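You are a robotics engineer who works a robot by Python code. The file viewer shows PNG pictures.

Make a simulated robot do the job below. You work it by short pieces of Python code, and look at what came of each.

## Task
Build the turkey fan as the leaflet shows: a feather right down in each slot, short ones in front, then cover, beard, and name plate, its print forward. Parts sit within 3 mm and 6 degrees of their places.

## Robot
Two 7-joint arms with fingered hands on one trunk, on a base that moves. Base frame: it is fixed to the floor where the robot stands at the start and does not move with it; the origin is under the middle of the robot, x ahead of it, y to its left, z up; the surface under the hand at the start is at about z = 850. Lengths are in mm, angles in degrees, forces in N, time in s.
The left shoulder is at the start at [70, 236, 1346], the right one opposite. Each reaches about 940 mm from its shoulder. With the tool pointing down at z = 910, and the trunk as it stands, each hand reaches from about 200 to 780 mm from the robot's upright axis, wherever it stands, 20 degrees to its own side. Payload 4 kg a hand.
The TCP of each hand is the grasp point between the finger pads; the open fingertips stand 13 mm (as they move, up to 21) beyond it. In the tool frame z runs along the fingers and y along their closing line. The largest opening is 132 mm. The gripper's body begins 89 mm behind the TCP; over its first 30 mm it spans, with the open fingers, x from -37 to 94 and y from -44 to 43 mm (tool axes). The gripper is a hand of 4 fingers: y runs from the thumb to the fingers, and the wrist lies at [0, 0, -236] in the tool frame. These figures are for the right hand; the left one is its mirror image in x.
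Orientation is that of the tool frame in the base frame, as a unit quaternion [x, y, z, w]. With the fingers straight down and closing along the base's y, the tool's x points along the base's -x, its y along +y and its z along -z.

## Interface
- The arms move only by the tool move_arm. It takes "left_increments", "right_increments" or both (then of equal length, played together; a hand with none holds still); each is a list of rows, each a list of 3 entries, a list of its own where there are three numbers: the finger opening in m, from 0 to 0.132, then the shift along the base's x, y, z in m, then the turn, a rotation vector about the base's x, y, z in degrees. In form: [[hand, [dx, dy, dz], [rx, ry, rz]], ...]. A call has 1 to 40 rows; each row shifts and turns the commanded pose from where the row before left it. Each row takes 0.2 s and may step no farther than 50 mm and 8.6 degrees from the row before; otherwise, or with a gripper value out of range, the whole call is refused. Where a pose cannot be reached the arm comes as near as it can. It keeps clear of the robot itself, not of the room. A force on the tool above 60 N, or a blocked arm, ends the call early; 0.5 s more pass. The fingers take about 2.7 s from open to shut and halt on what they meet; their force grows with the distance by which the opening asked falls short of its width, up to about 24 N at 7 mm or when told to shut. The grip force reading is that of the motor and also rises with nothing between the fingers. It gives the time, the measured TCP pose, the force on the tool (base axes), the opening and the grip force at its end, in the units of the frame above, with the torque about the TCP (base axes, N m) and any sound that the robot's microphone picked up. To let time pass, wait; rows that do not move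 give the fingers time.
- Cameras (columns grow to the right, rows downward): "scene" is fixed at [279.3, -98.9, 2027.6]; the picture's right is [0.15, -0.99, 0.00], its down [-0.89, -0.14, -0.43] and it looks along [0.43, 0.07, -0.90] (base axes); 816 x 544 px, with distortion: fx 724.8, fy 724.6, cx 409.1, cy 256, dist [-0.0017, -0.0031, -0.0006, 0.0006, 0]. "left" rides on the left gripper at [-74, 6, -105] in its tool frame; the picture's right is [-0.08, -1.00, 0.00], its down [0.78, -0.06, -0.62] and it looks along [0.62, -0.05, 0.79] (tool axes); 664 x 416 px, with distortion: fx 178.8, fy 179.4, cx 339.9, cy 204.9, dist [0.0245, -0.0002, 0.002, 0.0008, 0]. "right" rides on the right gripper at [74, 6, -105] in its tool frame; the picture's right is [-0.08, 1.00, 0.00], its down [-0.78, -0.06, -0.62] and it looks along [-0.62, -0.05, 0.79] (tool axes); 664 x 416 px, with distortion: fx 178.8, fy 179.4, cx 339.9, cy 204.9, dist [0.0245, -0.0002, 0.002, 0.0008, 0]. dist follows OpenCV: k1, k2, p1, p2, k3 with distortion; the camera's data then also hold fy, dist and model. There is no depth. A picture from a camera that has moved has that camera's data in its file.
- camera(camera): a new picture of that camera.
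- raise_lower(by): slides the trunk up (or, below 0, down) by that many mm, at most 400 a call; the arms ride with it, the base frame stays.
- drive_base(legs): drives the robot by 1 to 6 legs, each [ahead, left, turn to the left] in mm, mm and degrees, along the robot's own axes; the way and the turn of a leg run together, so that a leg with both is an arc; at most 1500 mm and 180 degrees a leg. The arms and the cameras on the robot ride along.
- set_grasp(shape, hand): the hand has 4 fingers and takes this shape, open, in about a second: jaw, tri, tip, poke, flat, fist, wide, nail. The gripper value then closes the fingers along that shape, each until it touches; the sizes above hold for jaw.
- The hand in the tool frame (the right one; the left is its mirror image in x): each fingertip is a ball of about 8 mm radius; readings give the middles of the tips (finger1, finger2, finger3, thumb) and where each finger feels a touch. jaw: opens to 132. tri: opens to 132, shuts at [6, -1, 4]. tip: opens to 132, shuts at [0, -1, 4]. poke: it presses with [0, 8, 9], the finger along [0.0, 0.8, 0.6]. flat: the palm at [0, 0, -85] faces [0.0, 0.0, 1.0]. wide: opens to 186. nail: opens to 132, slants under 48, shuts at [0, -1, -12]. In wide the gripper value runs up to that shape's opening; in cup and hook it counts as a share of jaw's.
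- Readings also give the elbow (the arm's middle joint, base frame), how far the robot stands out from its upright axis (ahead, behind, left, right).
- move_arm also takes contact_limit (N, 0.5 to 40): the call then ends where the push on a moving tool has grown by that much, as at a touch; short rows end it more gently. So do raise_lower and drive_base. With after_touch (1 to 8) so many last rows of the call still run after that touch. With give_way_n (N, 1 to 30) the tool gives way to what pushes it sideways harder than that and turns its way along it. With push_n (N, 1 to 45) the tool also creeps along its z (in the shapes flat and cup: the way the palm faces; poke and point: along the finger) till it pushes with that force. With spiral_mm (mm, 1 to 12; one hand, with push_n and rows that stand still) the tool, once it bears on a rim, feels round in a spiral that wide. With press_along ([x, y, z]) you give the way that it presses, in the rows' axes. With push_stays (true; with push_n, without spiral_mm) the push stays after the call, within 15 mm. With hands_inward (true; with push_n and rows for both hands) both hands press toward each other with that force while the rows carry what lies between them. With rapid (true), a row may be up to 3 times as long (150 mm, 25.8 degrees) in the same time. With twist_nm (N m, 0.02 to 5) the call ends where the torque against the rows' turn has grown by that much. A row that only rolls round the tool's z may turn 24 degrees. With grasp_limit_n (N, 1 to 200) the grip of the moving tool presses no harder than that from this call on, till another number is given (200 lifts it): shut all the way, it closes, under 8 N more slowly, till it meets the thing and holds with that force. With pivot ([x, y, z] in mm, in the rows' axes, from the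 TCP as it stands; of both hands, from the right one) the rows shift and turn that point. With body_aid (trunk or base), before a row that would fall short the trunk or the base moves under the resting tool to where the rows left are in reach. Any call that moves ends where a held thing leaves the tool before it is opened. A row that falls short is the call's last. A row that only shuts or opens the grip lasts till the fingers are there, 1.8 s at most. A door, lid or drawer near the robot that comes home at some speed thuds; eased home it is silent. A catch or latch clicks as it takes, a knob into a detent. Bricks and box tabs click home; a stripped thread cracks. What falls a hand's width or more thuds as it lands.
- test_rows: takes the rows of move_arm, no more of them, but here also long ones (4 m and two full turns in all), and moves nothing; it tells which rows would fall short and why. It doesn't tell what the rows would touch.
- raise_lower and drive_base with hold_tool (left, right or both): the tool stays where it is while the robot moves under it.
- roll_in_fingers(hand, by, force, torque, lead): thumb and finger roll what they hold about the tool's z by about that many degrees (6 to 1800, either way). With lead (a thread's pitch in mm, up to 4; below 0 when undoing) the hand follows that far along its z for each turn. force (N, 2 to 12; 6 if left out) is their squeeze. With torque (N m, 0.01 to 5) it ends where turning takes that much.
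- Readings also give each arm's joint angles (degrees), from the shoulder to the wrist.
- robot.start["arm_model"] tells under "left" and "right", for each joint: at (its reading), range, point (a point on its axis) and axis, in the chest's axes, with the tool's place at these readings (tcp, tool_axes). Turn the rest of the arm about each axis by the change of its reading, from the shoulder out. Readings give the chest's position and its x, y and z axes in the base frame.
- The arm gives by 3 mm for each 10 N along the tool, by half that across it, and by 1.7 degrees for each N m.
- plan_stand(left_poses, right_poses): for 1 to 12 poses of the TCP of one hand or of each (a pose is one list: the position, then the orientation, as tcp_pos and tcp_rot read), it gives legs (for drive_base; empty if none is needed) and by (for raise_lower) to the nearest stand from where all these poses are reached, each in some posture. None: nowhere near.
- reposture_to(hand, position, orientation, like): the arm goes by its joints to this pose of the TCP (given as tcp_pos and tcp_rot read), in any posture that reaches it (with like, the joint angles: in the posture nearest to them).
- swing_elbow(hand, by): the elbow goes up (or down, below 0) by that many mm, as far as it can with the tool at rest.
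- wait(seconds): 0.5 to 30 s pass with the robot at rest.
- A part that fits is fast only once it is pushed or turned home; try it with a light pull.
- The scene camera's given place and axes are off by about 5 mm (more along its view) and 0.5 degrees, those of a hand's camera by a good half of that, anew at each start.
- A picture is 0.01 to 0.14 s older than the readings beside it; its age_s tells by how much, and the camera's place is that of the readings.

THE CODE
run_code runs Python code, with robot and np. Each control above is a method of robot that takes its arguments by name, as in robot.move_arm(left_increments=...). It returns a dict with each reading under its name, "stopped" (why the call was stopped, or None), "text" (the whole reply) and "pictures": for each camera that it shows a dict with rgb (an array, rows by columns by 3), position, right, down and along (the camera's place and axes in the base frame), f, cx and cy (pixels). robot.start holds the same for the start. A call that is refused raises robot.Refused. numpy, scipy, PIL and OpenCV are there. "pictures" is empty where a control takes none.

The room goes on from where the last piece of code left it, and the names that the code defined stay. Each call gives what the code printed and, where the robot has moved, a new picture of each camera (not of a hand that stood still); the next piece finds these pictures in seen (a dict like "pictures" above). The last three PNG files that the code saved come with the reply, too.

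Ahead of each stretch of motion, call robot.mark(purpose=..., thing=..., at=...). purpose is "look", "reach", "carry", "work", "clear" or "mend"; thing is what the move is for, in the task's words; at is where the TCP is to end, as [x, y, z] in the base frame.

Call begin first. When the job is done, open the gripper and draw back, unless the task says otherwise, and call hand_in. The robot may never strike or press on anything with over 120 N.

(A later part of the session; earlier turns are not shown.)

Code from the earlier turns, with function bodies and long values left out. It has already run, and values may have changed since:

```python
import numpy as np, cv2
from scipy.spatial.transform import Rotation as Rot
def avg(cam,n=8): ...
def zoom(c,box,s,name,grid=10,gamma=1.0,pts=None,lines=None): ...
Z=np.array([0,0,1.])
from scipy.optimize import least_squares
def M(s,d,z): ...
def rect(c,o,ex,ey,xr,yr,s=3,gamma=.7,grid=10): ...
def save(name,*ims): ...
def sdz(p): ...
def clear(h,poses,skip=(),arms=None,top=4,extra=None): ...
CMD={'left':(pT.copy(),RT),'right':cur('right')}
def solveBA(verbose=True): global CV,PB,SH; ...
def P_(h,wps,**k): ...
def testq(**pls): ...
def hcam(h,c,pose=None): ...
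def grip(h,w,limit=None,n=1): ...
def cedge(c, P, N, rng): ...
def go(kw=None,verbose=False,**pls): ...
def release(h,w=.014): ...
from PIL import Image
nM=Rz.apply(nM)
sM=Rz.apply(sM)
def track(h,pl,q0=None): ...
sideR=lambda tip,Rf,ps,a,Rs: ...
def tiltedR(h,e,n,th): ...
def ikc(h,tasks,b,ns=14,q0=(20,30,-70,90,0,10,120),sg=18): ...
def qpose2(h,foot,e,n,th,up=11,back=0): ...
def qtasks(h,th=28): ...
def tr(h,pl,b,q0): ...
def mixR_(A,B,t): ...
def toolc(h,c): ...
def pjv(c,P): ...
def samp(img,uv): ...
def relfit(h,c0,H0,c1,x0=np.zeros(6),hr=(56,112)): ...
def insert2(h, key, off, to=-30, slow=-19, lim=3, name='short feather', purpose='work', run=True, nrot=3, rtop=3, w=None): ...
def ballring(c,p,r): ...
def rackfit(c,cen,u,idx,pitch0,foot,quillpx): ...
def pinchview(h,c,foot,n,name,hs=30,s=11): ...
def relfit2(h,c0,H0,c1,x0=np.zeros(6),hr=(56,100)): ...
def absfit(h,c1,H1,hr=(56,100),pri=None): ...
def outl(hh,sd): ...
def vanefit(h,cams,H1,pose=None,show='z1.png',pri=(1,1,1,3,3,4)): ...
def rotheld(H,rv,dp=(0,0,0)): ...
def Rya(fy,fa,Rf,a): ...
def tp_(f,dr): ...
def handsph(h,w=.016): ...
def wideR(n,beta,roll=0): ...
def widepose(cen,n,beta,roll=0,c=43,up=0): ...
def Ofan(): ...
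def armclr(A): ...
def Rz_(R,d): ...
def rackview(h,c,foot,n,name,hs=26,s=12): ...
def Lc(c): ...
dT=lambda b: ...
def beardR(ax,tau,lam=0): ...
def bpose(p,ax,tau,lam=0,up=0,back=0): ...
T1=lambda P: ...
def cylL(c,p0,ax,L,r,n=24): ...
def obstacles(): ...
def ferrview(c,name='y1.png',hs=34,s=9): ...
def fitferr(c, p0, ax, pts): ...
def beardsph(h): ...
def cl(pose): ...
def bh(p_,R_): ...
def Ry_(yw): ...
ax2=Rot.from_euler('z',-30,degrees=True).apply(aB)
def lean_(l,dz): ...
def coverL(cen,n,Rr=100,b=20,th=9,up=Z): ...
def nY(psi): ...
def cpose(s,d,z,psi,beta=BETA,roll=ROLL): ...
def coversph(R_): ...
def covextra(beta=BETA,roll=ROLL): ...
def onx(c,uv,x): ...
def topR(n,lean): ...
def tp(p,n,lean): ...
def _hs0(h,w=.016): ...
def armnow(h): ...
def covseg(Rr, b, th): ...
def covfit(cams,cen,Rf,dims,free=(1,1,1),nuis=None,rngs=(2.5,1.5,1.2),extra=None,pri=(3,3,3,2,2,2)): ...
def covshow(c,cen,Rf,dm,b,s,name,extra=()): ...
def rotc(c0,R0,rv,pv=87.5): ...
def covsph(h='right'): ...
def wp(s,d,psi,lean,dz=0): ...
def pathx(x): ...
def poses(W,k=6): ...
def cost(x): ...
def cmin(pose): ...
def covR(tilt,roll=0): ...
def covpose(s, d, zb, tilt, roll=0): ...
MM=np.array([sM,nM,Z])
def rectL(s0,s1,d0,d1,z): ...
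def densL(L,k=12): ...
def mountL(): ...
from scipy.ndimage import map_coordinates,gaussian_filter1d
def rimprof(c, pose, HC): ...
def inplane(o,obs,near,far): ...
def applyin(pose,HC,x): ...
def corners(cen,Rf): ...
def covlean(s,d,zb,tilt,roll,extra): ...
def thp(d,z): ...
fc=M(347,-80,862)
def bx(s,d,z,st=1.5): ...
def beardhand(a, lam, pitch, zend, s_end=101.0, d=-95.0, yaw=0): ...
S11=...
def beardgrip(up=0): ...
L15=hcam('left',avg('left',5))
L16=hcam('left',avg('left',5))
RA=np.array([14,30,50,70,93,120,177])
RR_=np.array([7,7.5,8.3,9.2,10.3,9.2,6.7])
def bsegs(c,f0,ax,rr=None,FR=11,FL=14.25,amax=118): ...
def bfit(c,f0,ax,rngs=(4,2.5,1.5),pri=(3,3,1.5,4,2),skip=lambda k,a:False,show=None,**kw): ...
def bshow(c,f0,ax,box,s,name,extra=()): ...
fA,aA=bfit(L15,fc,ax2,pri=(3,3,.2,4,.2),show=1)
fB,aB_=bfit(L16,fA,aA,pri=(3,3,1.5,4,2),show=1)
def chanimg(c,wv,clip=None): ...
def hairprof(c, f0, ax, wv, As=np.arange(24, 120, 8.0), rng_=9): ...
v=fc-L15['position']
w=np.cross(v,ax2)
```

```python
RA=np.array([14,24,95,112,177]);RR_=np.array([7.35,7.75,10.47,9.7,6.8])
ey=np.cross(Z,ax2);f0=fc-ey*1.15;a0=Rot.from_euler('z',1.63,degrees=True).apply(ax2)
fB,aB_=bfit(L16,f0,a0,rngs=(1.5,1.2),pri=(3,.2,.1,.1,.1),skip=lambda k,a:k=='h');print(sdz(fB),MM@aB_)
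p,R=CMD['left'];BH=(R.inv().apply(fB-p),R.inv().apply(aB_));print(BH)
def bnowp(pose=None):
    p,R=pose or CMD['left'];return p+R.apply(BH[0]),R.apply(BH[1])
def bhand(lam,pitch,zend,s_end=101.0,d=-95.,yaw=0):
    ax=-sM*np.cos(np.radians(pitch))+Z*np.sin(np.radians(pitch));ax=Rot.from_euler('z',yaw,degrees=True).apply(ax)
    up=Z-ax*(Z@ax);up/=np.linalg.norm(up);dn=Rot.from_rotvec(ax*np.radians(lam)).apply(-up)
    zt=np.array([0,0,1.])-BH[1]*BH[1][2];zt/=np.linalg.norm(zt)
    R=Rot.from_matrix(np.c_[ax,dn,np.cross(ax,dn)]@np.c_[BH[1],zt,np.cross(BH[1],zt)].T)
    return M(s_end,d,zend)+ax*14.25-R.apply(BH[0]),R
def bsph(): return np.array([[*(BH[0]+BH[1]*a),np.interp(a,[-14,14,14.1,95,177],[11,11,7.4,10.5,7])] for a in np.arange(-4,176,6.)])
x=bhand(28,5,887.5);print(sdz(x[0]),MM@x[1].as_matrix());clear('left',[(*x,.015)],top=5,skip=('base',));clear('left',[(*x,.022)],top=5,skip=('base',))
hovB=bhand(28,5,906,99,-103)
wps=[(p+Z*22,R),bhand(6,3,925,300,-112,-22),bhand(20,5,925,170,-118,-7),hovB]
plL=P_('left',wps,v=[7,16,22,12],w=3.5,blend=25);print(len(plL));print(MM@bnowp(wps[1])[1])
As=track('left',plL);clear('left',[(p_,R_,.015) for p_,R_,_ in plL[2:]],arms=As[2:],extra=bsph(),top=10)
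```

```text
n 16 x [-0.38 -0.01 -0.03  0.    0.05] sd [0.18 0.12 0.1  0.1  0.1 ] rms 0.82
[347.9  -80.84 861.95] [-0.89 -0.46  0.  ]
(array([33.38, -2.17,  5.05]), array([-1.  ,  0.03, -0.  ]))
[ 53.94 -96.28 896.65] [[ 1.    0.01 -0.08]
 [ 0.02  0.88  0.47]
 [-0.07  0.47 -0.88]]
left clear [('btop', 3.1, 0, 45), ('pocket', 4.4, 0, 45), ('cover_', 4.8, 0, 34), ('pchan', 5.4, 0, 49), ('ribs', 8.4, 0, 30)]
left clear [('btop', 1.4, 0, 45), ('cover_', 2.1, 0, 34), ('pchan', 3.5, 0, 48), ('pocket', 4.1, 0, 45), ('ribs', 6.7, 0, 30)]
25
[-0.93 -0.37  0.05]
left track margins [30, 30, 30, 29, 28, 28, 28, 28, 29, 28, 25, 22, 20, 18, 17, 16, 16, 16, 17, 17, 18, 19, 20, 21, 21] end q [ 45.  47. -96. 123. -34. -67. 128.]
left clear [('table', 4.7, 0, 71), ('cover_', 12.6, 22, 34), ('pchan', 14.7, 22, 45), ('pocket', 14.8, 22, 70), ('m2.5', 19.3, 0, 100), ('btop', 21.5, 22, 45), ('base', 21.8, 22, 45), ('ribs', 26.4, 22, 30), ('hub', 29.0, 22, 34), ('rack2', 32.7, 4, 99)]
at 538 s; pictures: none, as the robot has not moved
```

```python
if testq(left=plL):
    robot.mark(purpose='carry',thing='beard',at=hovB[0].tolist())
    r=go(left=plL);print(r['text'][r['text'].find('left_tcp'):][:420])
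    L17=hcam('left',avg('left',6));S=avg('scene',10);cS=dict(CV['S'],rgb=S['rgb'],f32=S['f32']);poseL17=CMD['left']
    def pocketL(z=881.5): return [densL(np.array([M(71,-87,z),M(71,-82.4,z),M(101.7,-82.4,z),M(101.7,-107.5,z),M(71,-107.5,z),M(71,-103.5,z),M(67,-103.5,z),M(67,-111.7,z),M(106,-111.7,z),M(106,-78.3,z),M(67,-78.3,z),M(67,-87,z),M(71,-87,z)]),4),densL(rectL(-20,0,-82.4,-78.3,z),4),densL(rectL(-20,0,-111.7,-107.5,z),4)]
    f1,a1=bnowp()
    bshow(L17,f1,a1,(270,0,430,280),4,'y1.png',extra=[pjv(L17,x) for x in pocketL()+mountL()[:4]])
    zoom(cS,(380,310,540,410),8,'y2.png',10,gamma=.7,lines=cylL(cS,f1-a1*14.25,a1,28.5,11)+cylL(cS,f1+a1*95,a1,82,8))
```

```text
['every row is in reach']
left rows 24 err [-0.47 -0.81  1.45] [-0.28  0.11 -0.18]
stopped: None clock 543.8
left pos [625.3, -66.6, 916.6] rot [0.756, 0.607, 0.12, 0.214] F [0.2, -0.2, 0.3] w 14.6 gf 10.3 q [48.5, 47.4, -99.9, 123.7, -32.7, -66.8, 130.1] elbow [578.7, 294.3, 1263.2]
left_tcp_pos: [625.3, -66.6, 916.6]
left_tcp_rot: [0.756, 0.607, 0.12, 0.214]
left_wrist_force: [0.2, -0.2, 0.3]
left_ft_torque: [0.04, -0.03, -0.04]
left_grip_width: 14.6
left_gripper_force: 10.3
left_shape: jaw
left_fingertips: [[-23.5, 14.3, 4.6], [-0.5, 12.4, 4.4], [22.8, 15.4, 4.8], [0.1, -16.9, 3.1]]
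left_touch: [[-23.2, 7.6, 5.3], [-0.2, 6.6, 5.4], [23.6, 8.8, 4.6], [-0.2, -10.3, 3.7]]
left_joint angles: [48.5
at 544 s; pictures: scene, left, y1.png, y2.png
```

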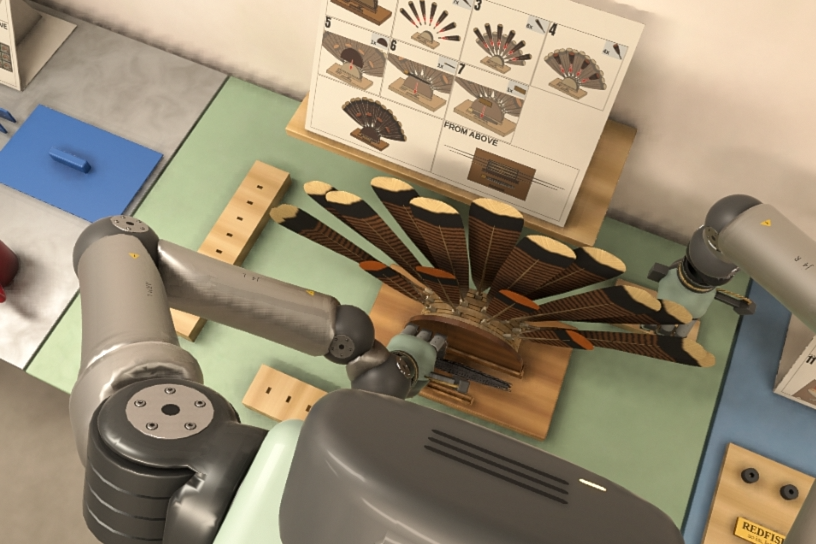

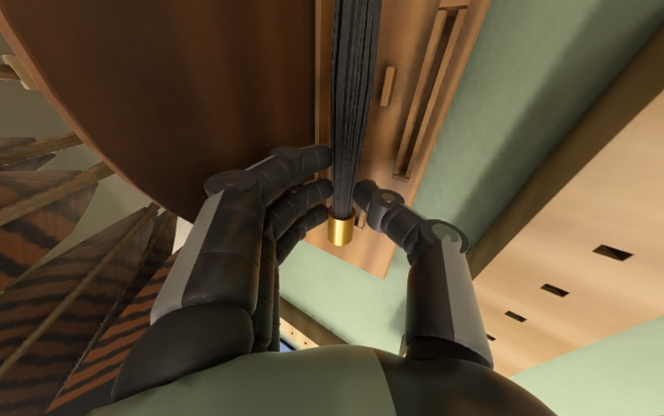

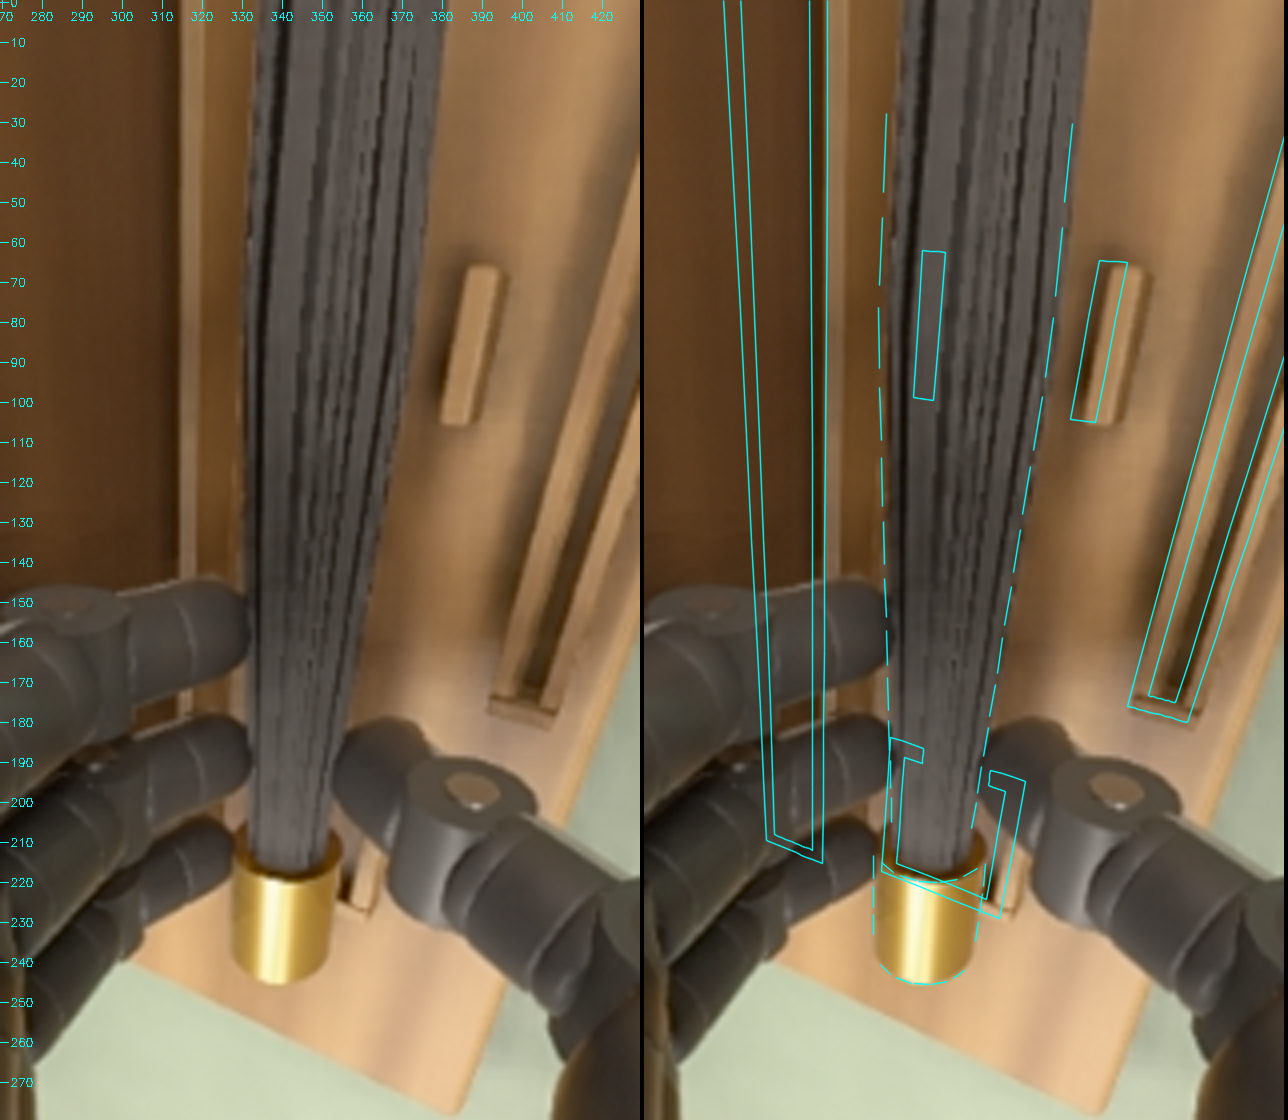

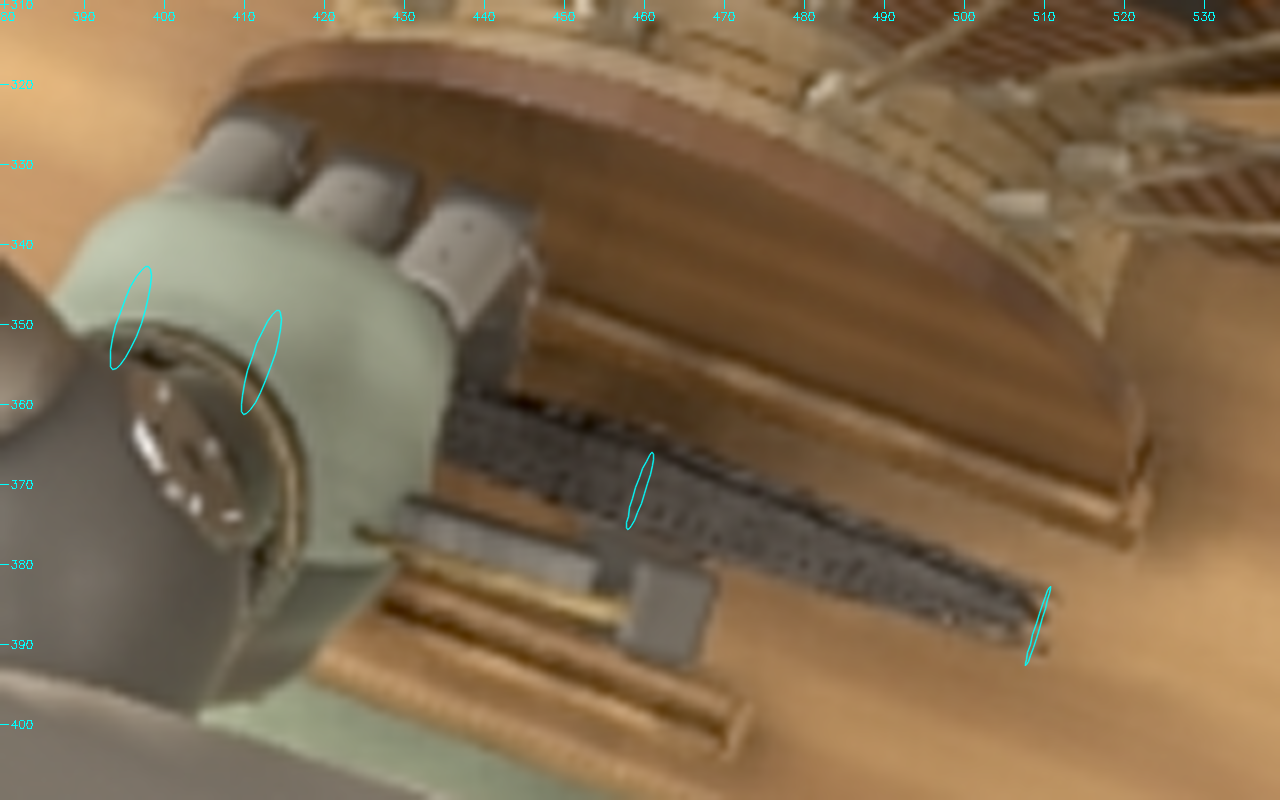

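```python
print(sdz(L17['position']))
ims=[rect(L17,M(0,0,z),-sM,nM,(-125,50),(-155,-55),s=7,gamma=.7) for z in(881.5,)]+[rect(S11,M(0,0,881.5),-sM,nM,(-125,50),(-155,-55),s=7,gamma=.7)]
save('y1.png',np.vstack(ims))
h_=hairprof(L17,f1,a1,(1,0,-1));print(np.c_[h_[:,0],(h_[:,1]+h_[:,2])/2,(h_[:,2]-h_[:,1])/2].T.round(2))
fC,aC=bfit(L17,f1,a1,rngs=(1.5,1.2),pri=(3,1,.1,.1,.1),skip=lambda k,a:k=='h')
def scprof(c,f0,ax):
    g=c['f32']@np.array([1,0,-1.]);v=f0-c['position'];w=np.cross(v,ax);w/=np.linalg.norm(w);out=[]
    for a in(65,80,125,140,155,168):
        row=[a]
        for sg in(-1,1):
            ys=np.arange(15,2,-.05);pr=0
            for e_ in np.arange(-5,6):
                uv=pjv(c,f0+ax*(a+e_)+sg*ys[:,None]*w);pr=pr+map_coordinates(g,[uv[:,1],uv[:,0]],order=1)/11
            row.append(ys[(-gaussian_filter1d(pr,12,order=1)).argmax()])
        out.append([a,(row[1]+row[2])/2,(row[2]-row[1])/2])
    print(MM@w,np.array(out).T.round(2))
scprof(cS,f1,a1)
```

```text
[  -9.38 -147.72 1011.03]
[[ 24.    32.    40.    48.    56.    64.    72.    80.    88.    96.   104.   112.  ]
 [  7.6    8.38   8.25   8.65   9.88   9.32   9.75   9.9   10.18  10.38  10.07   9.65]
 [  0.     5.38   0.3    0.45  -0.32   0.52   0.55   0.75   0.83   0.88   0.88   0.95]]
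n 16 x [ 0.13 -0.13 -0.02 -0.01  0.02] sd [0.18 0.14 0.1  0.1  0.1 ] rms 0.54
[-0.03 -0.96 -0.29] [[ 65.    80.   125.   140.   155.   168.  ]
 [  9.07   9.85   9.     8.15   7.47   6.67]
 [ -1.28  -1.7   -1.1   -1.05  -0.98  -0.98]]
at 544 s; pictures: y1.png
```

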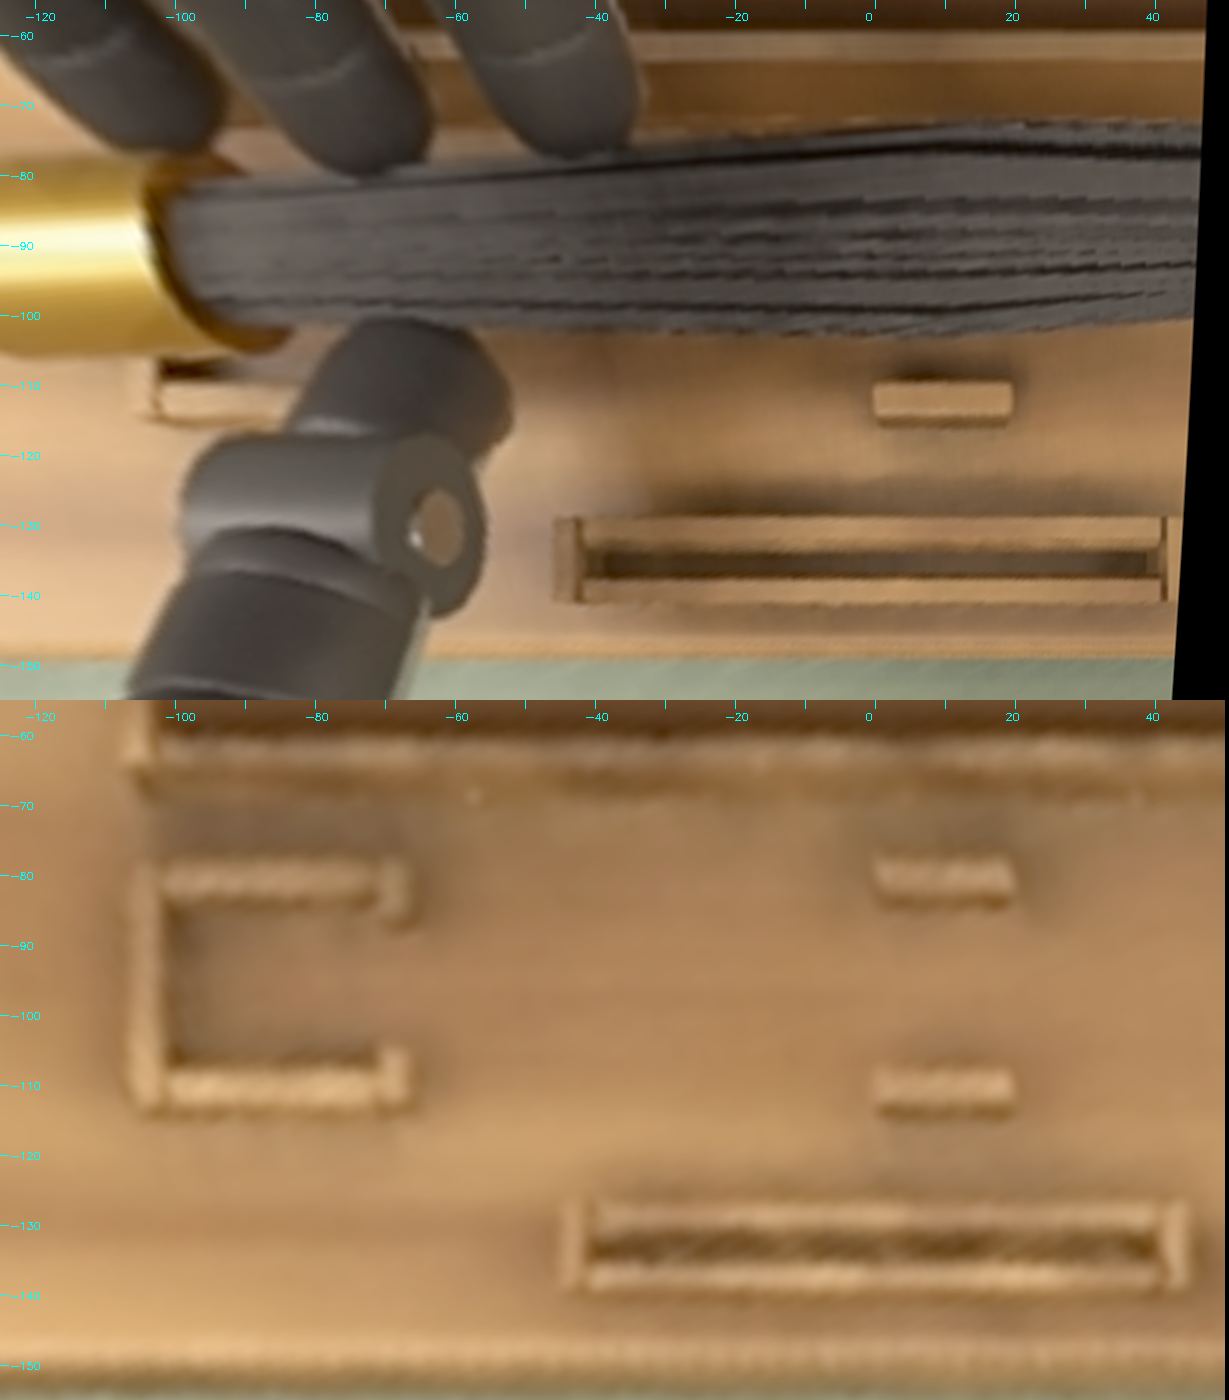

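```python
v=f1-L17['position'];w=np.cross(v,a1);w/=np.linalg.norm(w)
fC=f1+a1*.1+w*(-.15);aC=a1+w*.0105;aC/=np.linalg.norm(aC)
p,R=CMD['left'];BH=(R.inv().apply(fC-p),R.inv().apply(aC));print(BH)
fin=bhand(28,5,887.3,101.1,-96.8)
plL=P_('left',[bhand(28,5,896,100.9,-97.6),fin],v=[4,2],w=2,blend=3,acc=1.5)
robot.mark(purpose='carry',thing='beard',at=fin[0].tolist())
r=go(dict(contact_limit=3),left=plL);print(r['text'][r['text'].find('left_tcp'):][:420])
L18=hcam('left',avg('left',6));S=avg('scene',10);cS=dict(CV['S'],rgb=S['rgb'],f32=S['f32']);poseL18=CMD['left']
f1,a1=bnowp();print(sdz(f1-a1*14.25))
sh=lambda L:[pjv(L18,x-nM*1.8) for x in L]
bshow(L18,f1,a1,(280,0,430,280),4,'y1.png',extra=sh(pocketL()+mountL()[2:4]))
save('y2.png',rect(L18,M(0,0,881.5),-sM,nM,(-125,50),(-155,-55),s=7,gamma=.7))
scprof(cS,f1,a1);zoom(cS,(380,310,540,410),8,'z1.png',10,gamma=.7)
```

```text
(array([33.28, -2.02,  5.06]), array([-1.  ,  0.02, -0.  ]))
left rows 9 err [ 0.13 -0.35  0.38] [-0.    0.02 -0.21]
stopped: None clock 545.9
left pos [632.6, -65.3, 896.9] rot [0.753, 0.61, 0.121, 0.213] F [0.2, -0.2, -0.4] w 14.6 gf 10.7 q [49.3, 46.5, -103.8, 120.3, -24.8, -65.2, 125.2] elbow [579.3, 284.9, 1262.7]
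left_tcp_pos: [632.6, -65.3, 896.9]
left_tcp_rot: [0.753, 0.61, 0.121, 0.213]
left_wrist_force: [0.2, -0.2, -0.4]
left_ft_torque: [0.0, -0.01, 0.0]
left_grip_width: 14.6
left_gripper_force: 10.7
left_shape: jaw
left_fingertips: [[-23.5, 14.3, 4.6], [-0.5, 12.4, 4.4], [22.8, 15.4, 4.8], [0.1, -16.9, 3.1]]
left_touch: [[-23.8, 8.3, 5.2], [0.6, 6.8, 5.4], [22.9, 8.9, 5.3], [0.5, -10.8, 4.8]]
left_joint angles: [49.3, 46
[101.1 -96.8 887.3]
[-0.03 -0.96 -0.29] [[ 65.    80.   125.   140.   155.   168.  ]
 [  9.1    9.87   9.     8.32   7.52   6.92]
 [ -0.8   -1.38  -1.    -1.18  -1.13  -1.18]]
at 546 s; pictures: scene, left, y1.png, y2.png, z1.png
```

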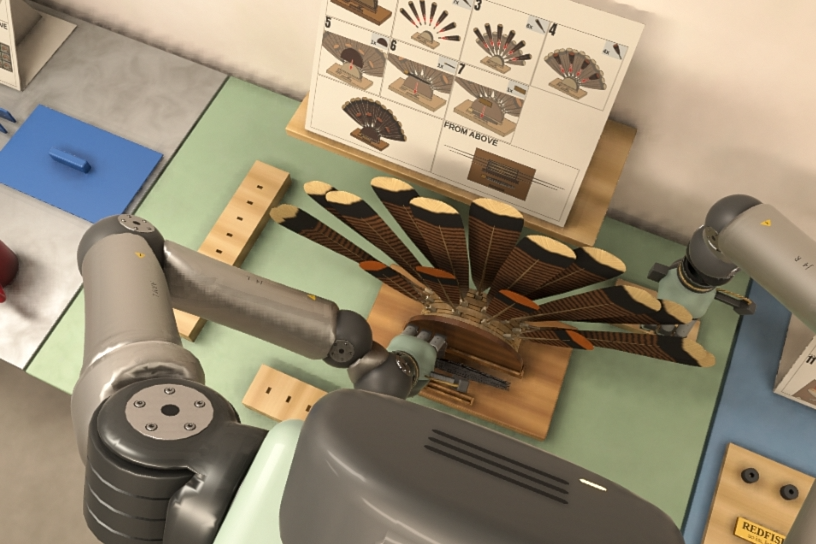

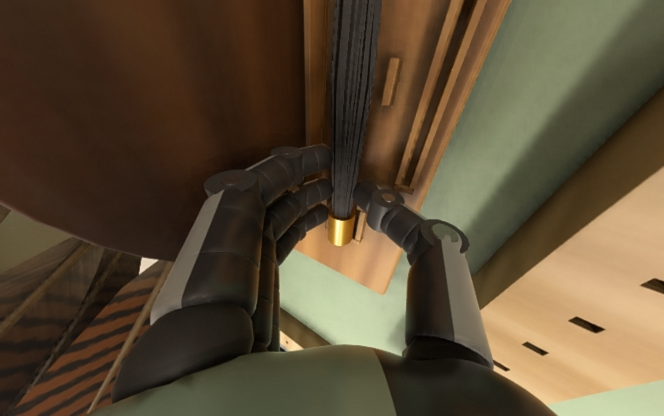

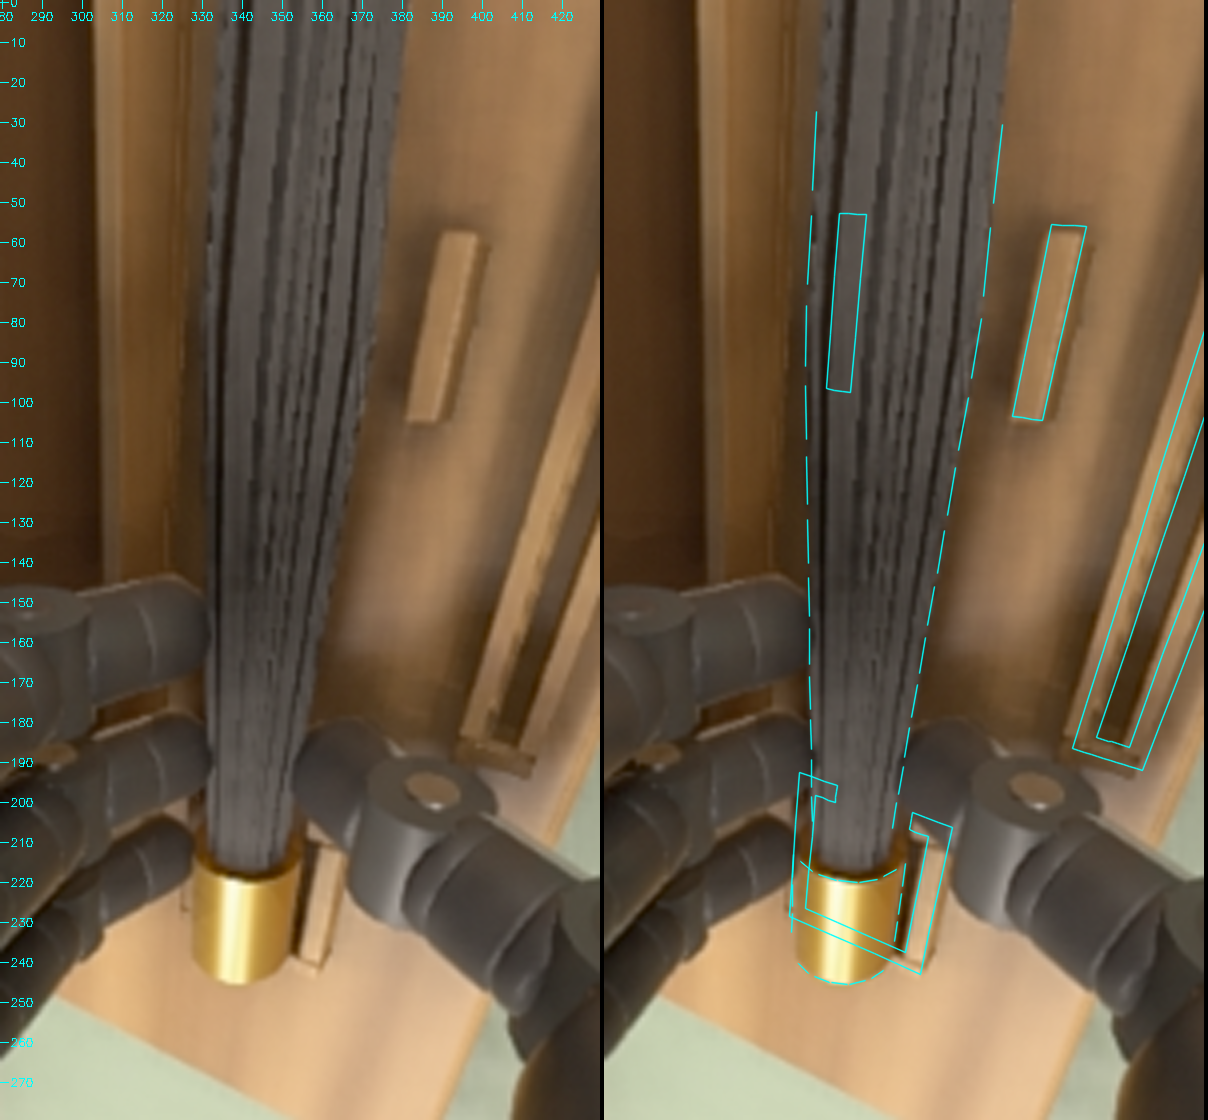

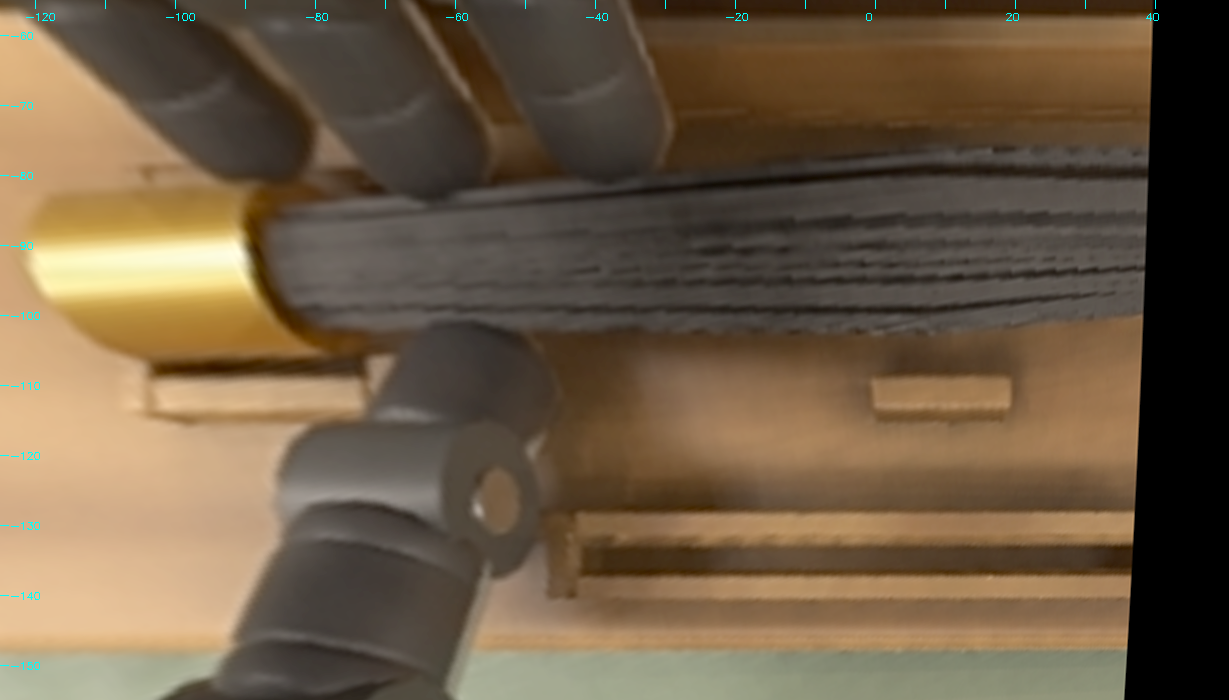

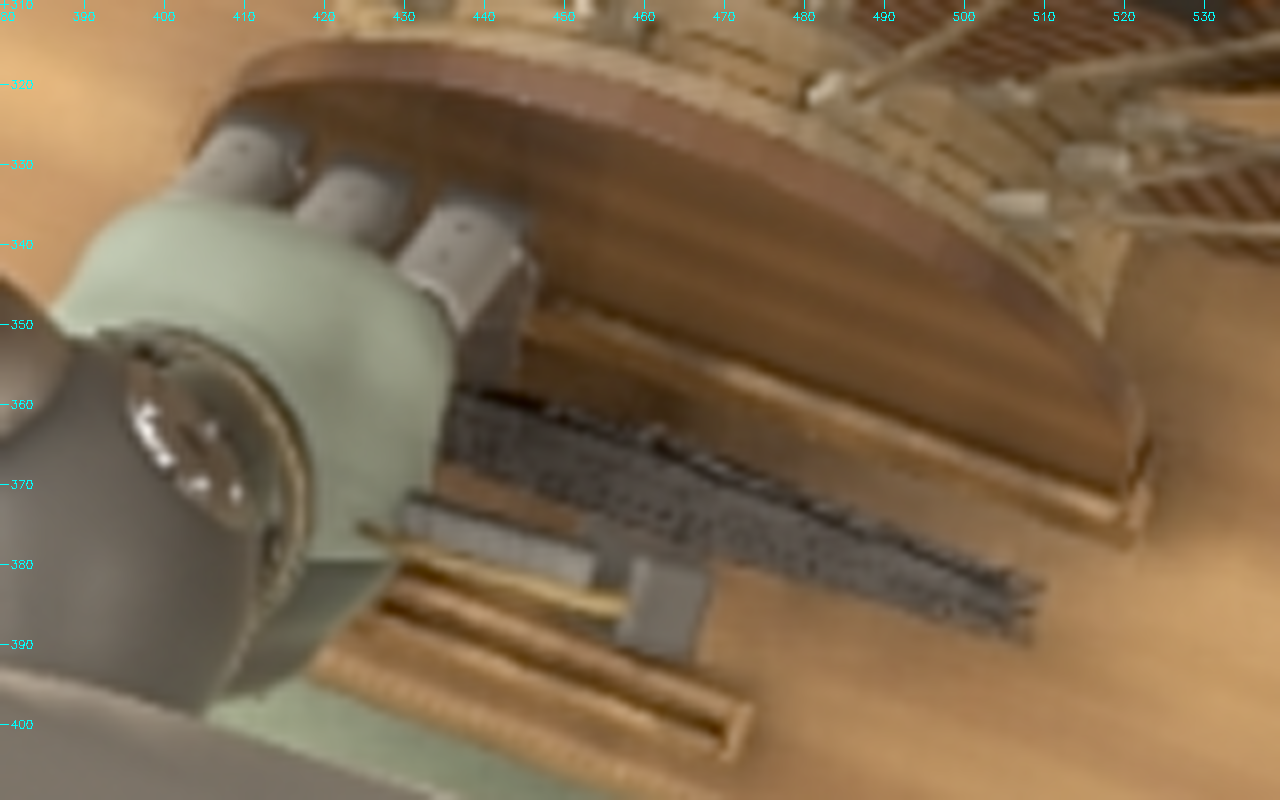

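```python
fin2=bhand(28,5,887.0,103.4,-96.1)
plL=P_('left',[fin2],v=.8,w=2,acc=1)
r=go(dict(contact_limit=2),left=plL);print(MM@np.array(r['left_wrist_force']))
L19=hcam('left',avg('left',6));f1,a1=bnowp();print(sdz(f1-a1*14.25))
save('y2.png',np.vstack([rect(c,M(0,0,881.5),-sM,nM,(-125,30),(-145,-70),s=8,gamma=.7) for c in(L18,L19)]))
ims=[]
for c in(L18,L19):
    zoom(c,(315,195,375,255),11,'y1.png',10,gamma=.7);ims.append(np.array(Image.open('y1.png')))
save('y1.png',*ims)
```

```text
left rows 5 err [-0.63 -2.26 -0.22] [-0.07  0.11 -0.24]
stopped: stopped in row 4 (left hand): the force on the tool changed by as much as was asked; the commanded pose now lies on the row's line, as far along as the tool got clock 547.2
left pos [633.0, -65.1, 896.0] rot [0.753, 0.61, 0.12, 0.213] F [-0.4, -1.5, 0.2] w 14.6 gf 9.8 q [49.3, 46.8, -103.7, 120.3, -24.6, -65.0, 125.0] elbow [577.2, 290.5, 1263.4]
[-1.55 -0.08  0.2 ]
[101.28 -96.75 887.28]
at 547 s; pictures: scene, y2.png, y1.png
```

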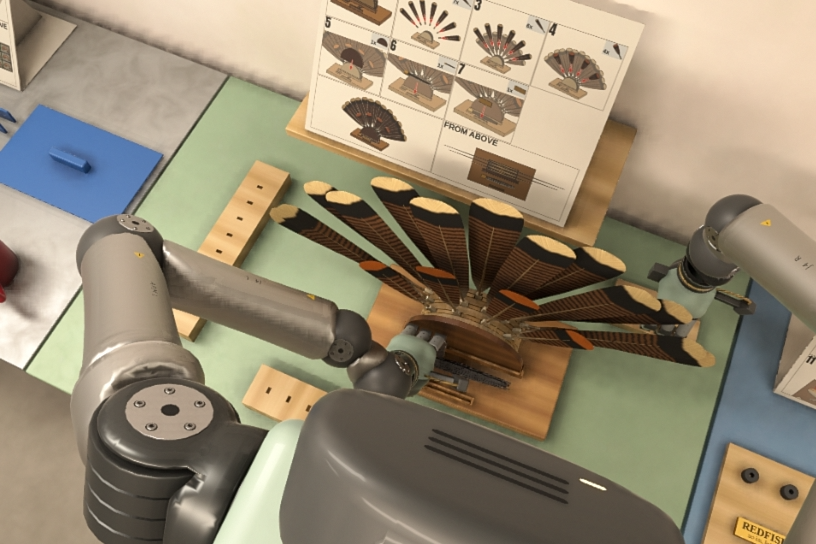

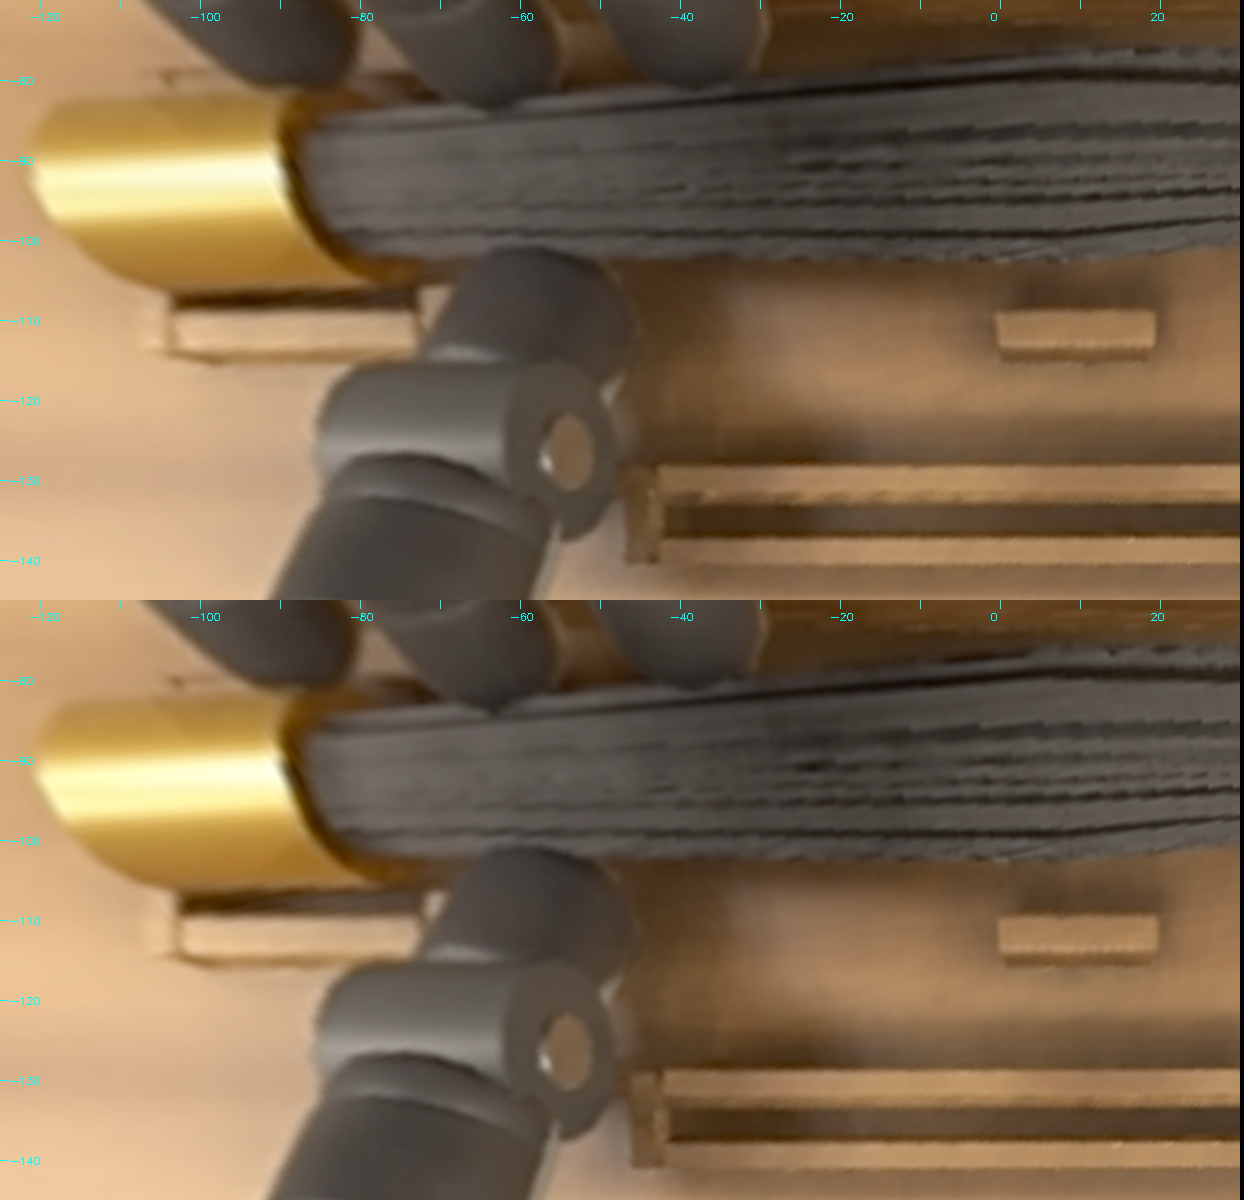

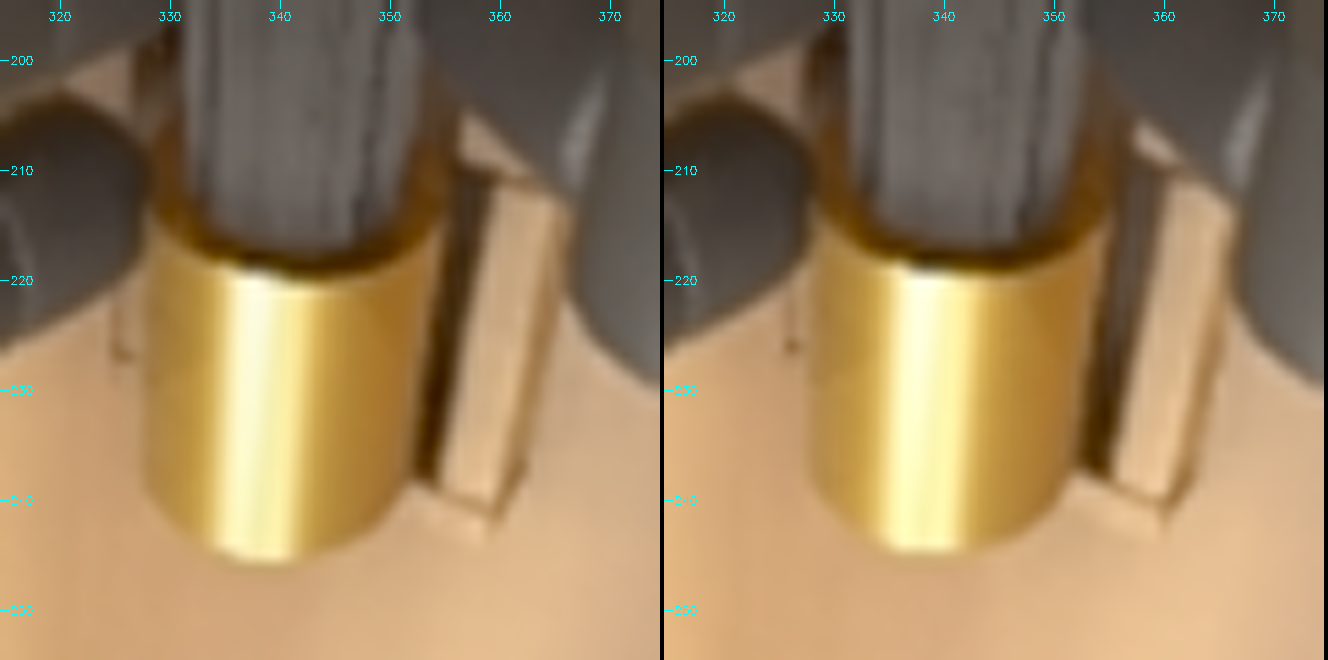

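```python
robot.mark(purpose='clear',thing='beard',at=CMD['left'][0].tolist())
release('left',.023)
L20=hcam('left',avg('left',6));S=avg('scene',10);cS=dict(CV['S'],rgb=S['rgb'],f32=S['f32'])
fT=M(87,-96.3,884);aT=-sM
bshow(L20,fT,aT,(280,0,430,280),4,'y1.png')
fD,aD=bfit(L20,fT,aT,rngs=(2.5,1.5,1.2),pri=(3,2,.3,1,.1),skip=lambda k,a:k=='h');print(sdz(fD))
h_=hairprof(L20,fT,aT,(1,0,-1));print(np.c_[h_[:,0],(h_[:,1]+h_[:,2])/2,(h_[:,2]-h_[:,1])/2].T.round(2))
scprof(cS,M(87,-95,884),aT)
ims=[]
for c in(L19,L20):
    zoom(c,(315,195,375,255),11,'y2.png',10,gamma=.7);ims.append(np.array(Image.open('y2.png')))
save('y2.png',*ims)
```

```text
open 23.5 [0.5, 0.1, 2.4] ['left_touch: [-, -, -, [6.1, -23.3, 12.5]]']
n 16 x [-0.4  -1.05 -0.04  0.29 -0.  ] sd [0.29 0.32 0.28 0.5  0.1 ] rms 0.59
[ 87.4  -97.52 883.97]
[[ 24.    32.    40.    48.    56.    64.    72.    80.    88.    96.   104.   112.  ]
 [  7.85  10.55   8.62   8.9    9.3    9.57   9.8   10.2   11.62  11.68  11.62  10.02]
 [  0.8    3.25   1.07   1.1    1.1    1.12   1.1    1.15   1.97   1.77   1.88   0.97]]
[ 0.   -0.96 -0.29] [[ 65.    80.   125.   140.   155.   168.  ]
 [  9.12   9.42   9.02   8.4    7.52   6.85]
 [  0.03  -0.18   0.68   0.65   0.58   0.5 ]]
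at 549 s; pictures: scene, left, y1.png, y2.png
```

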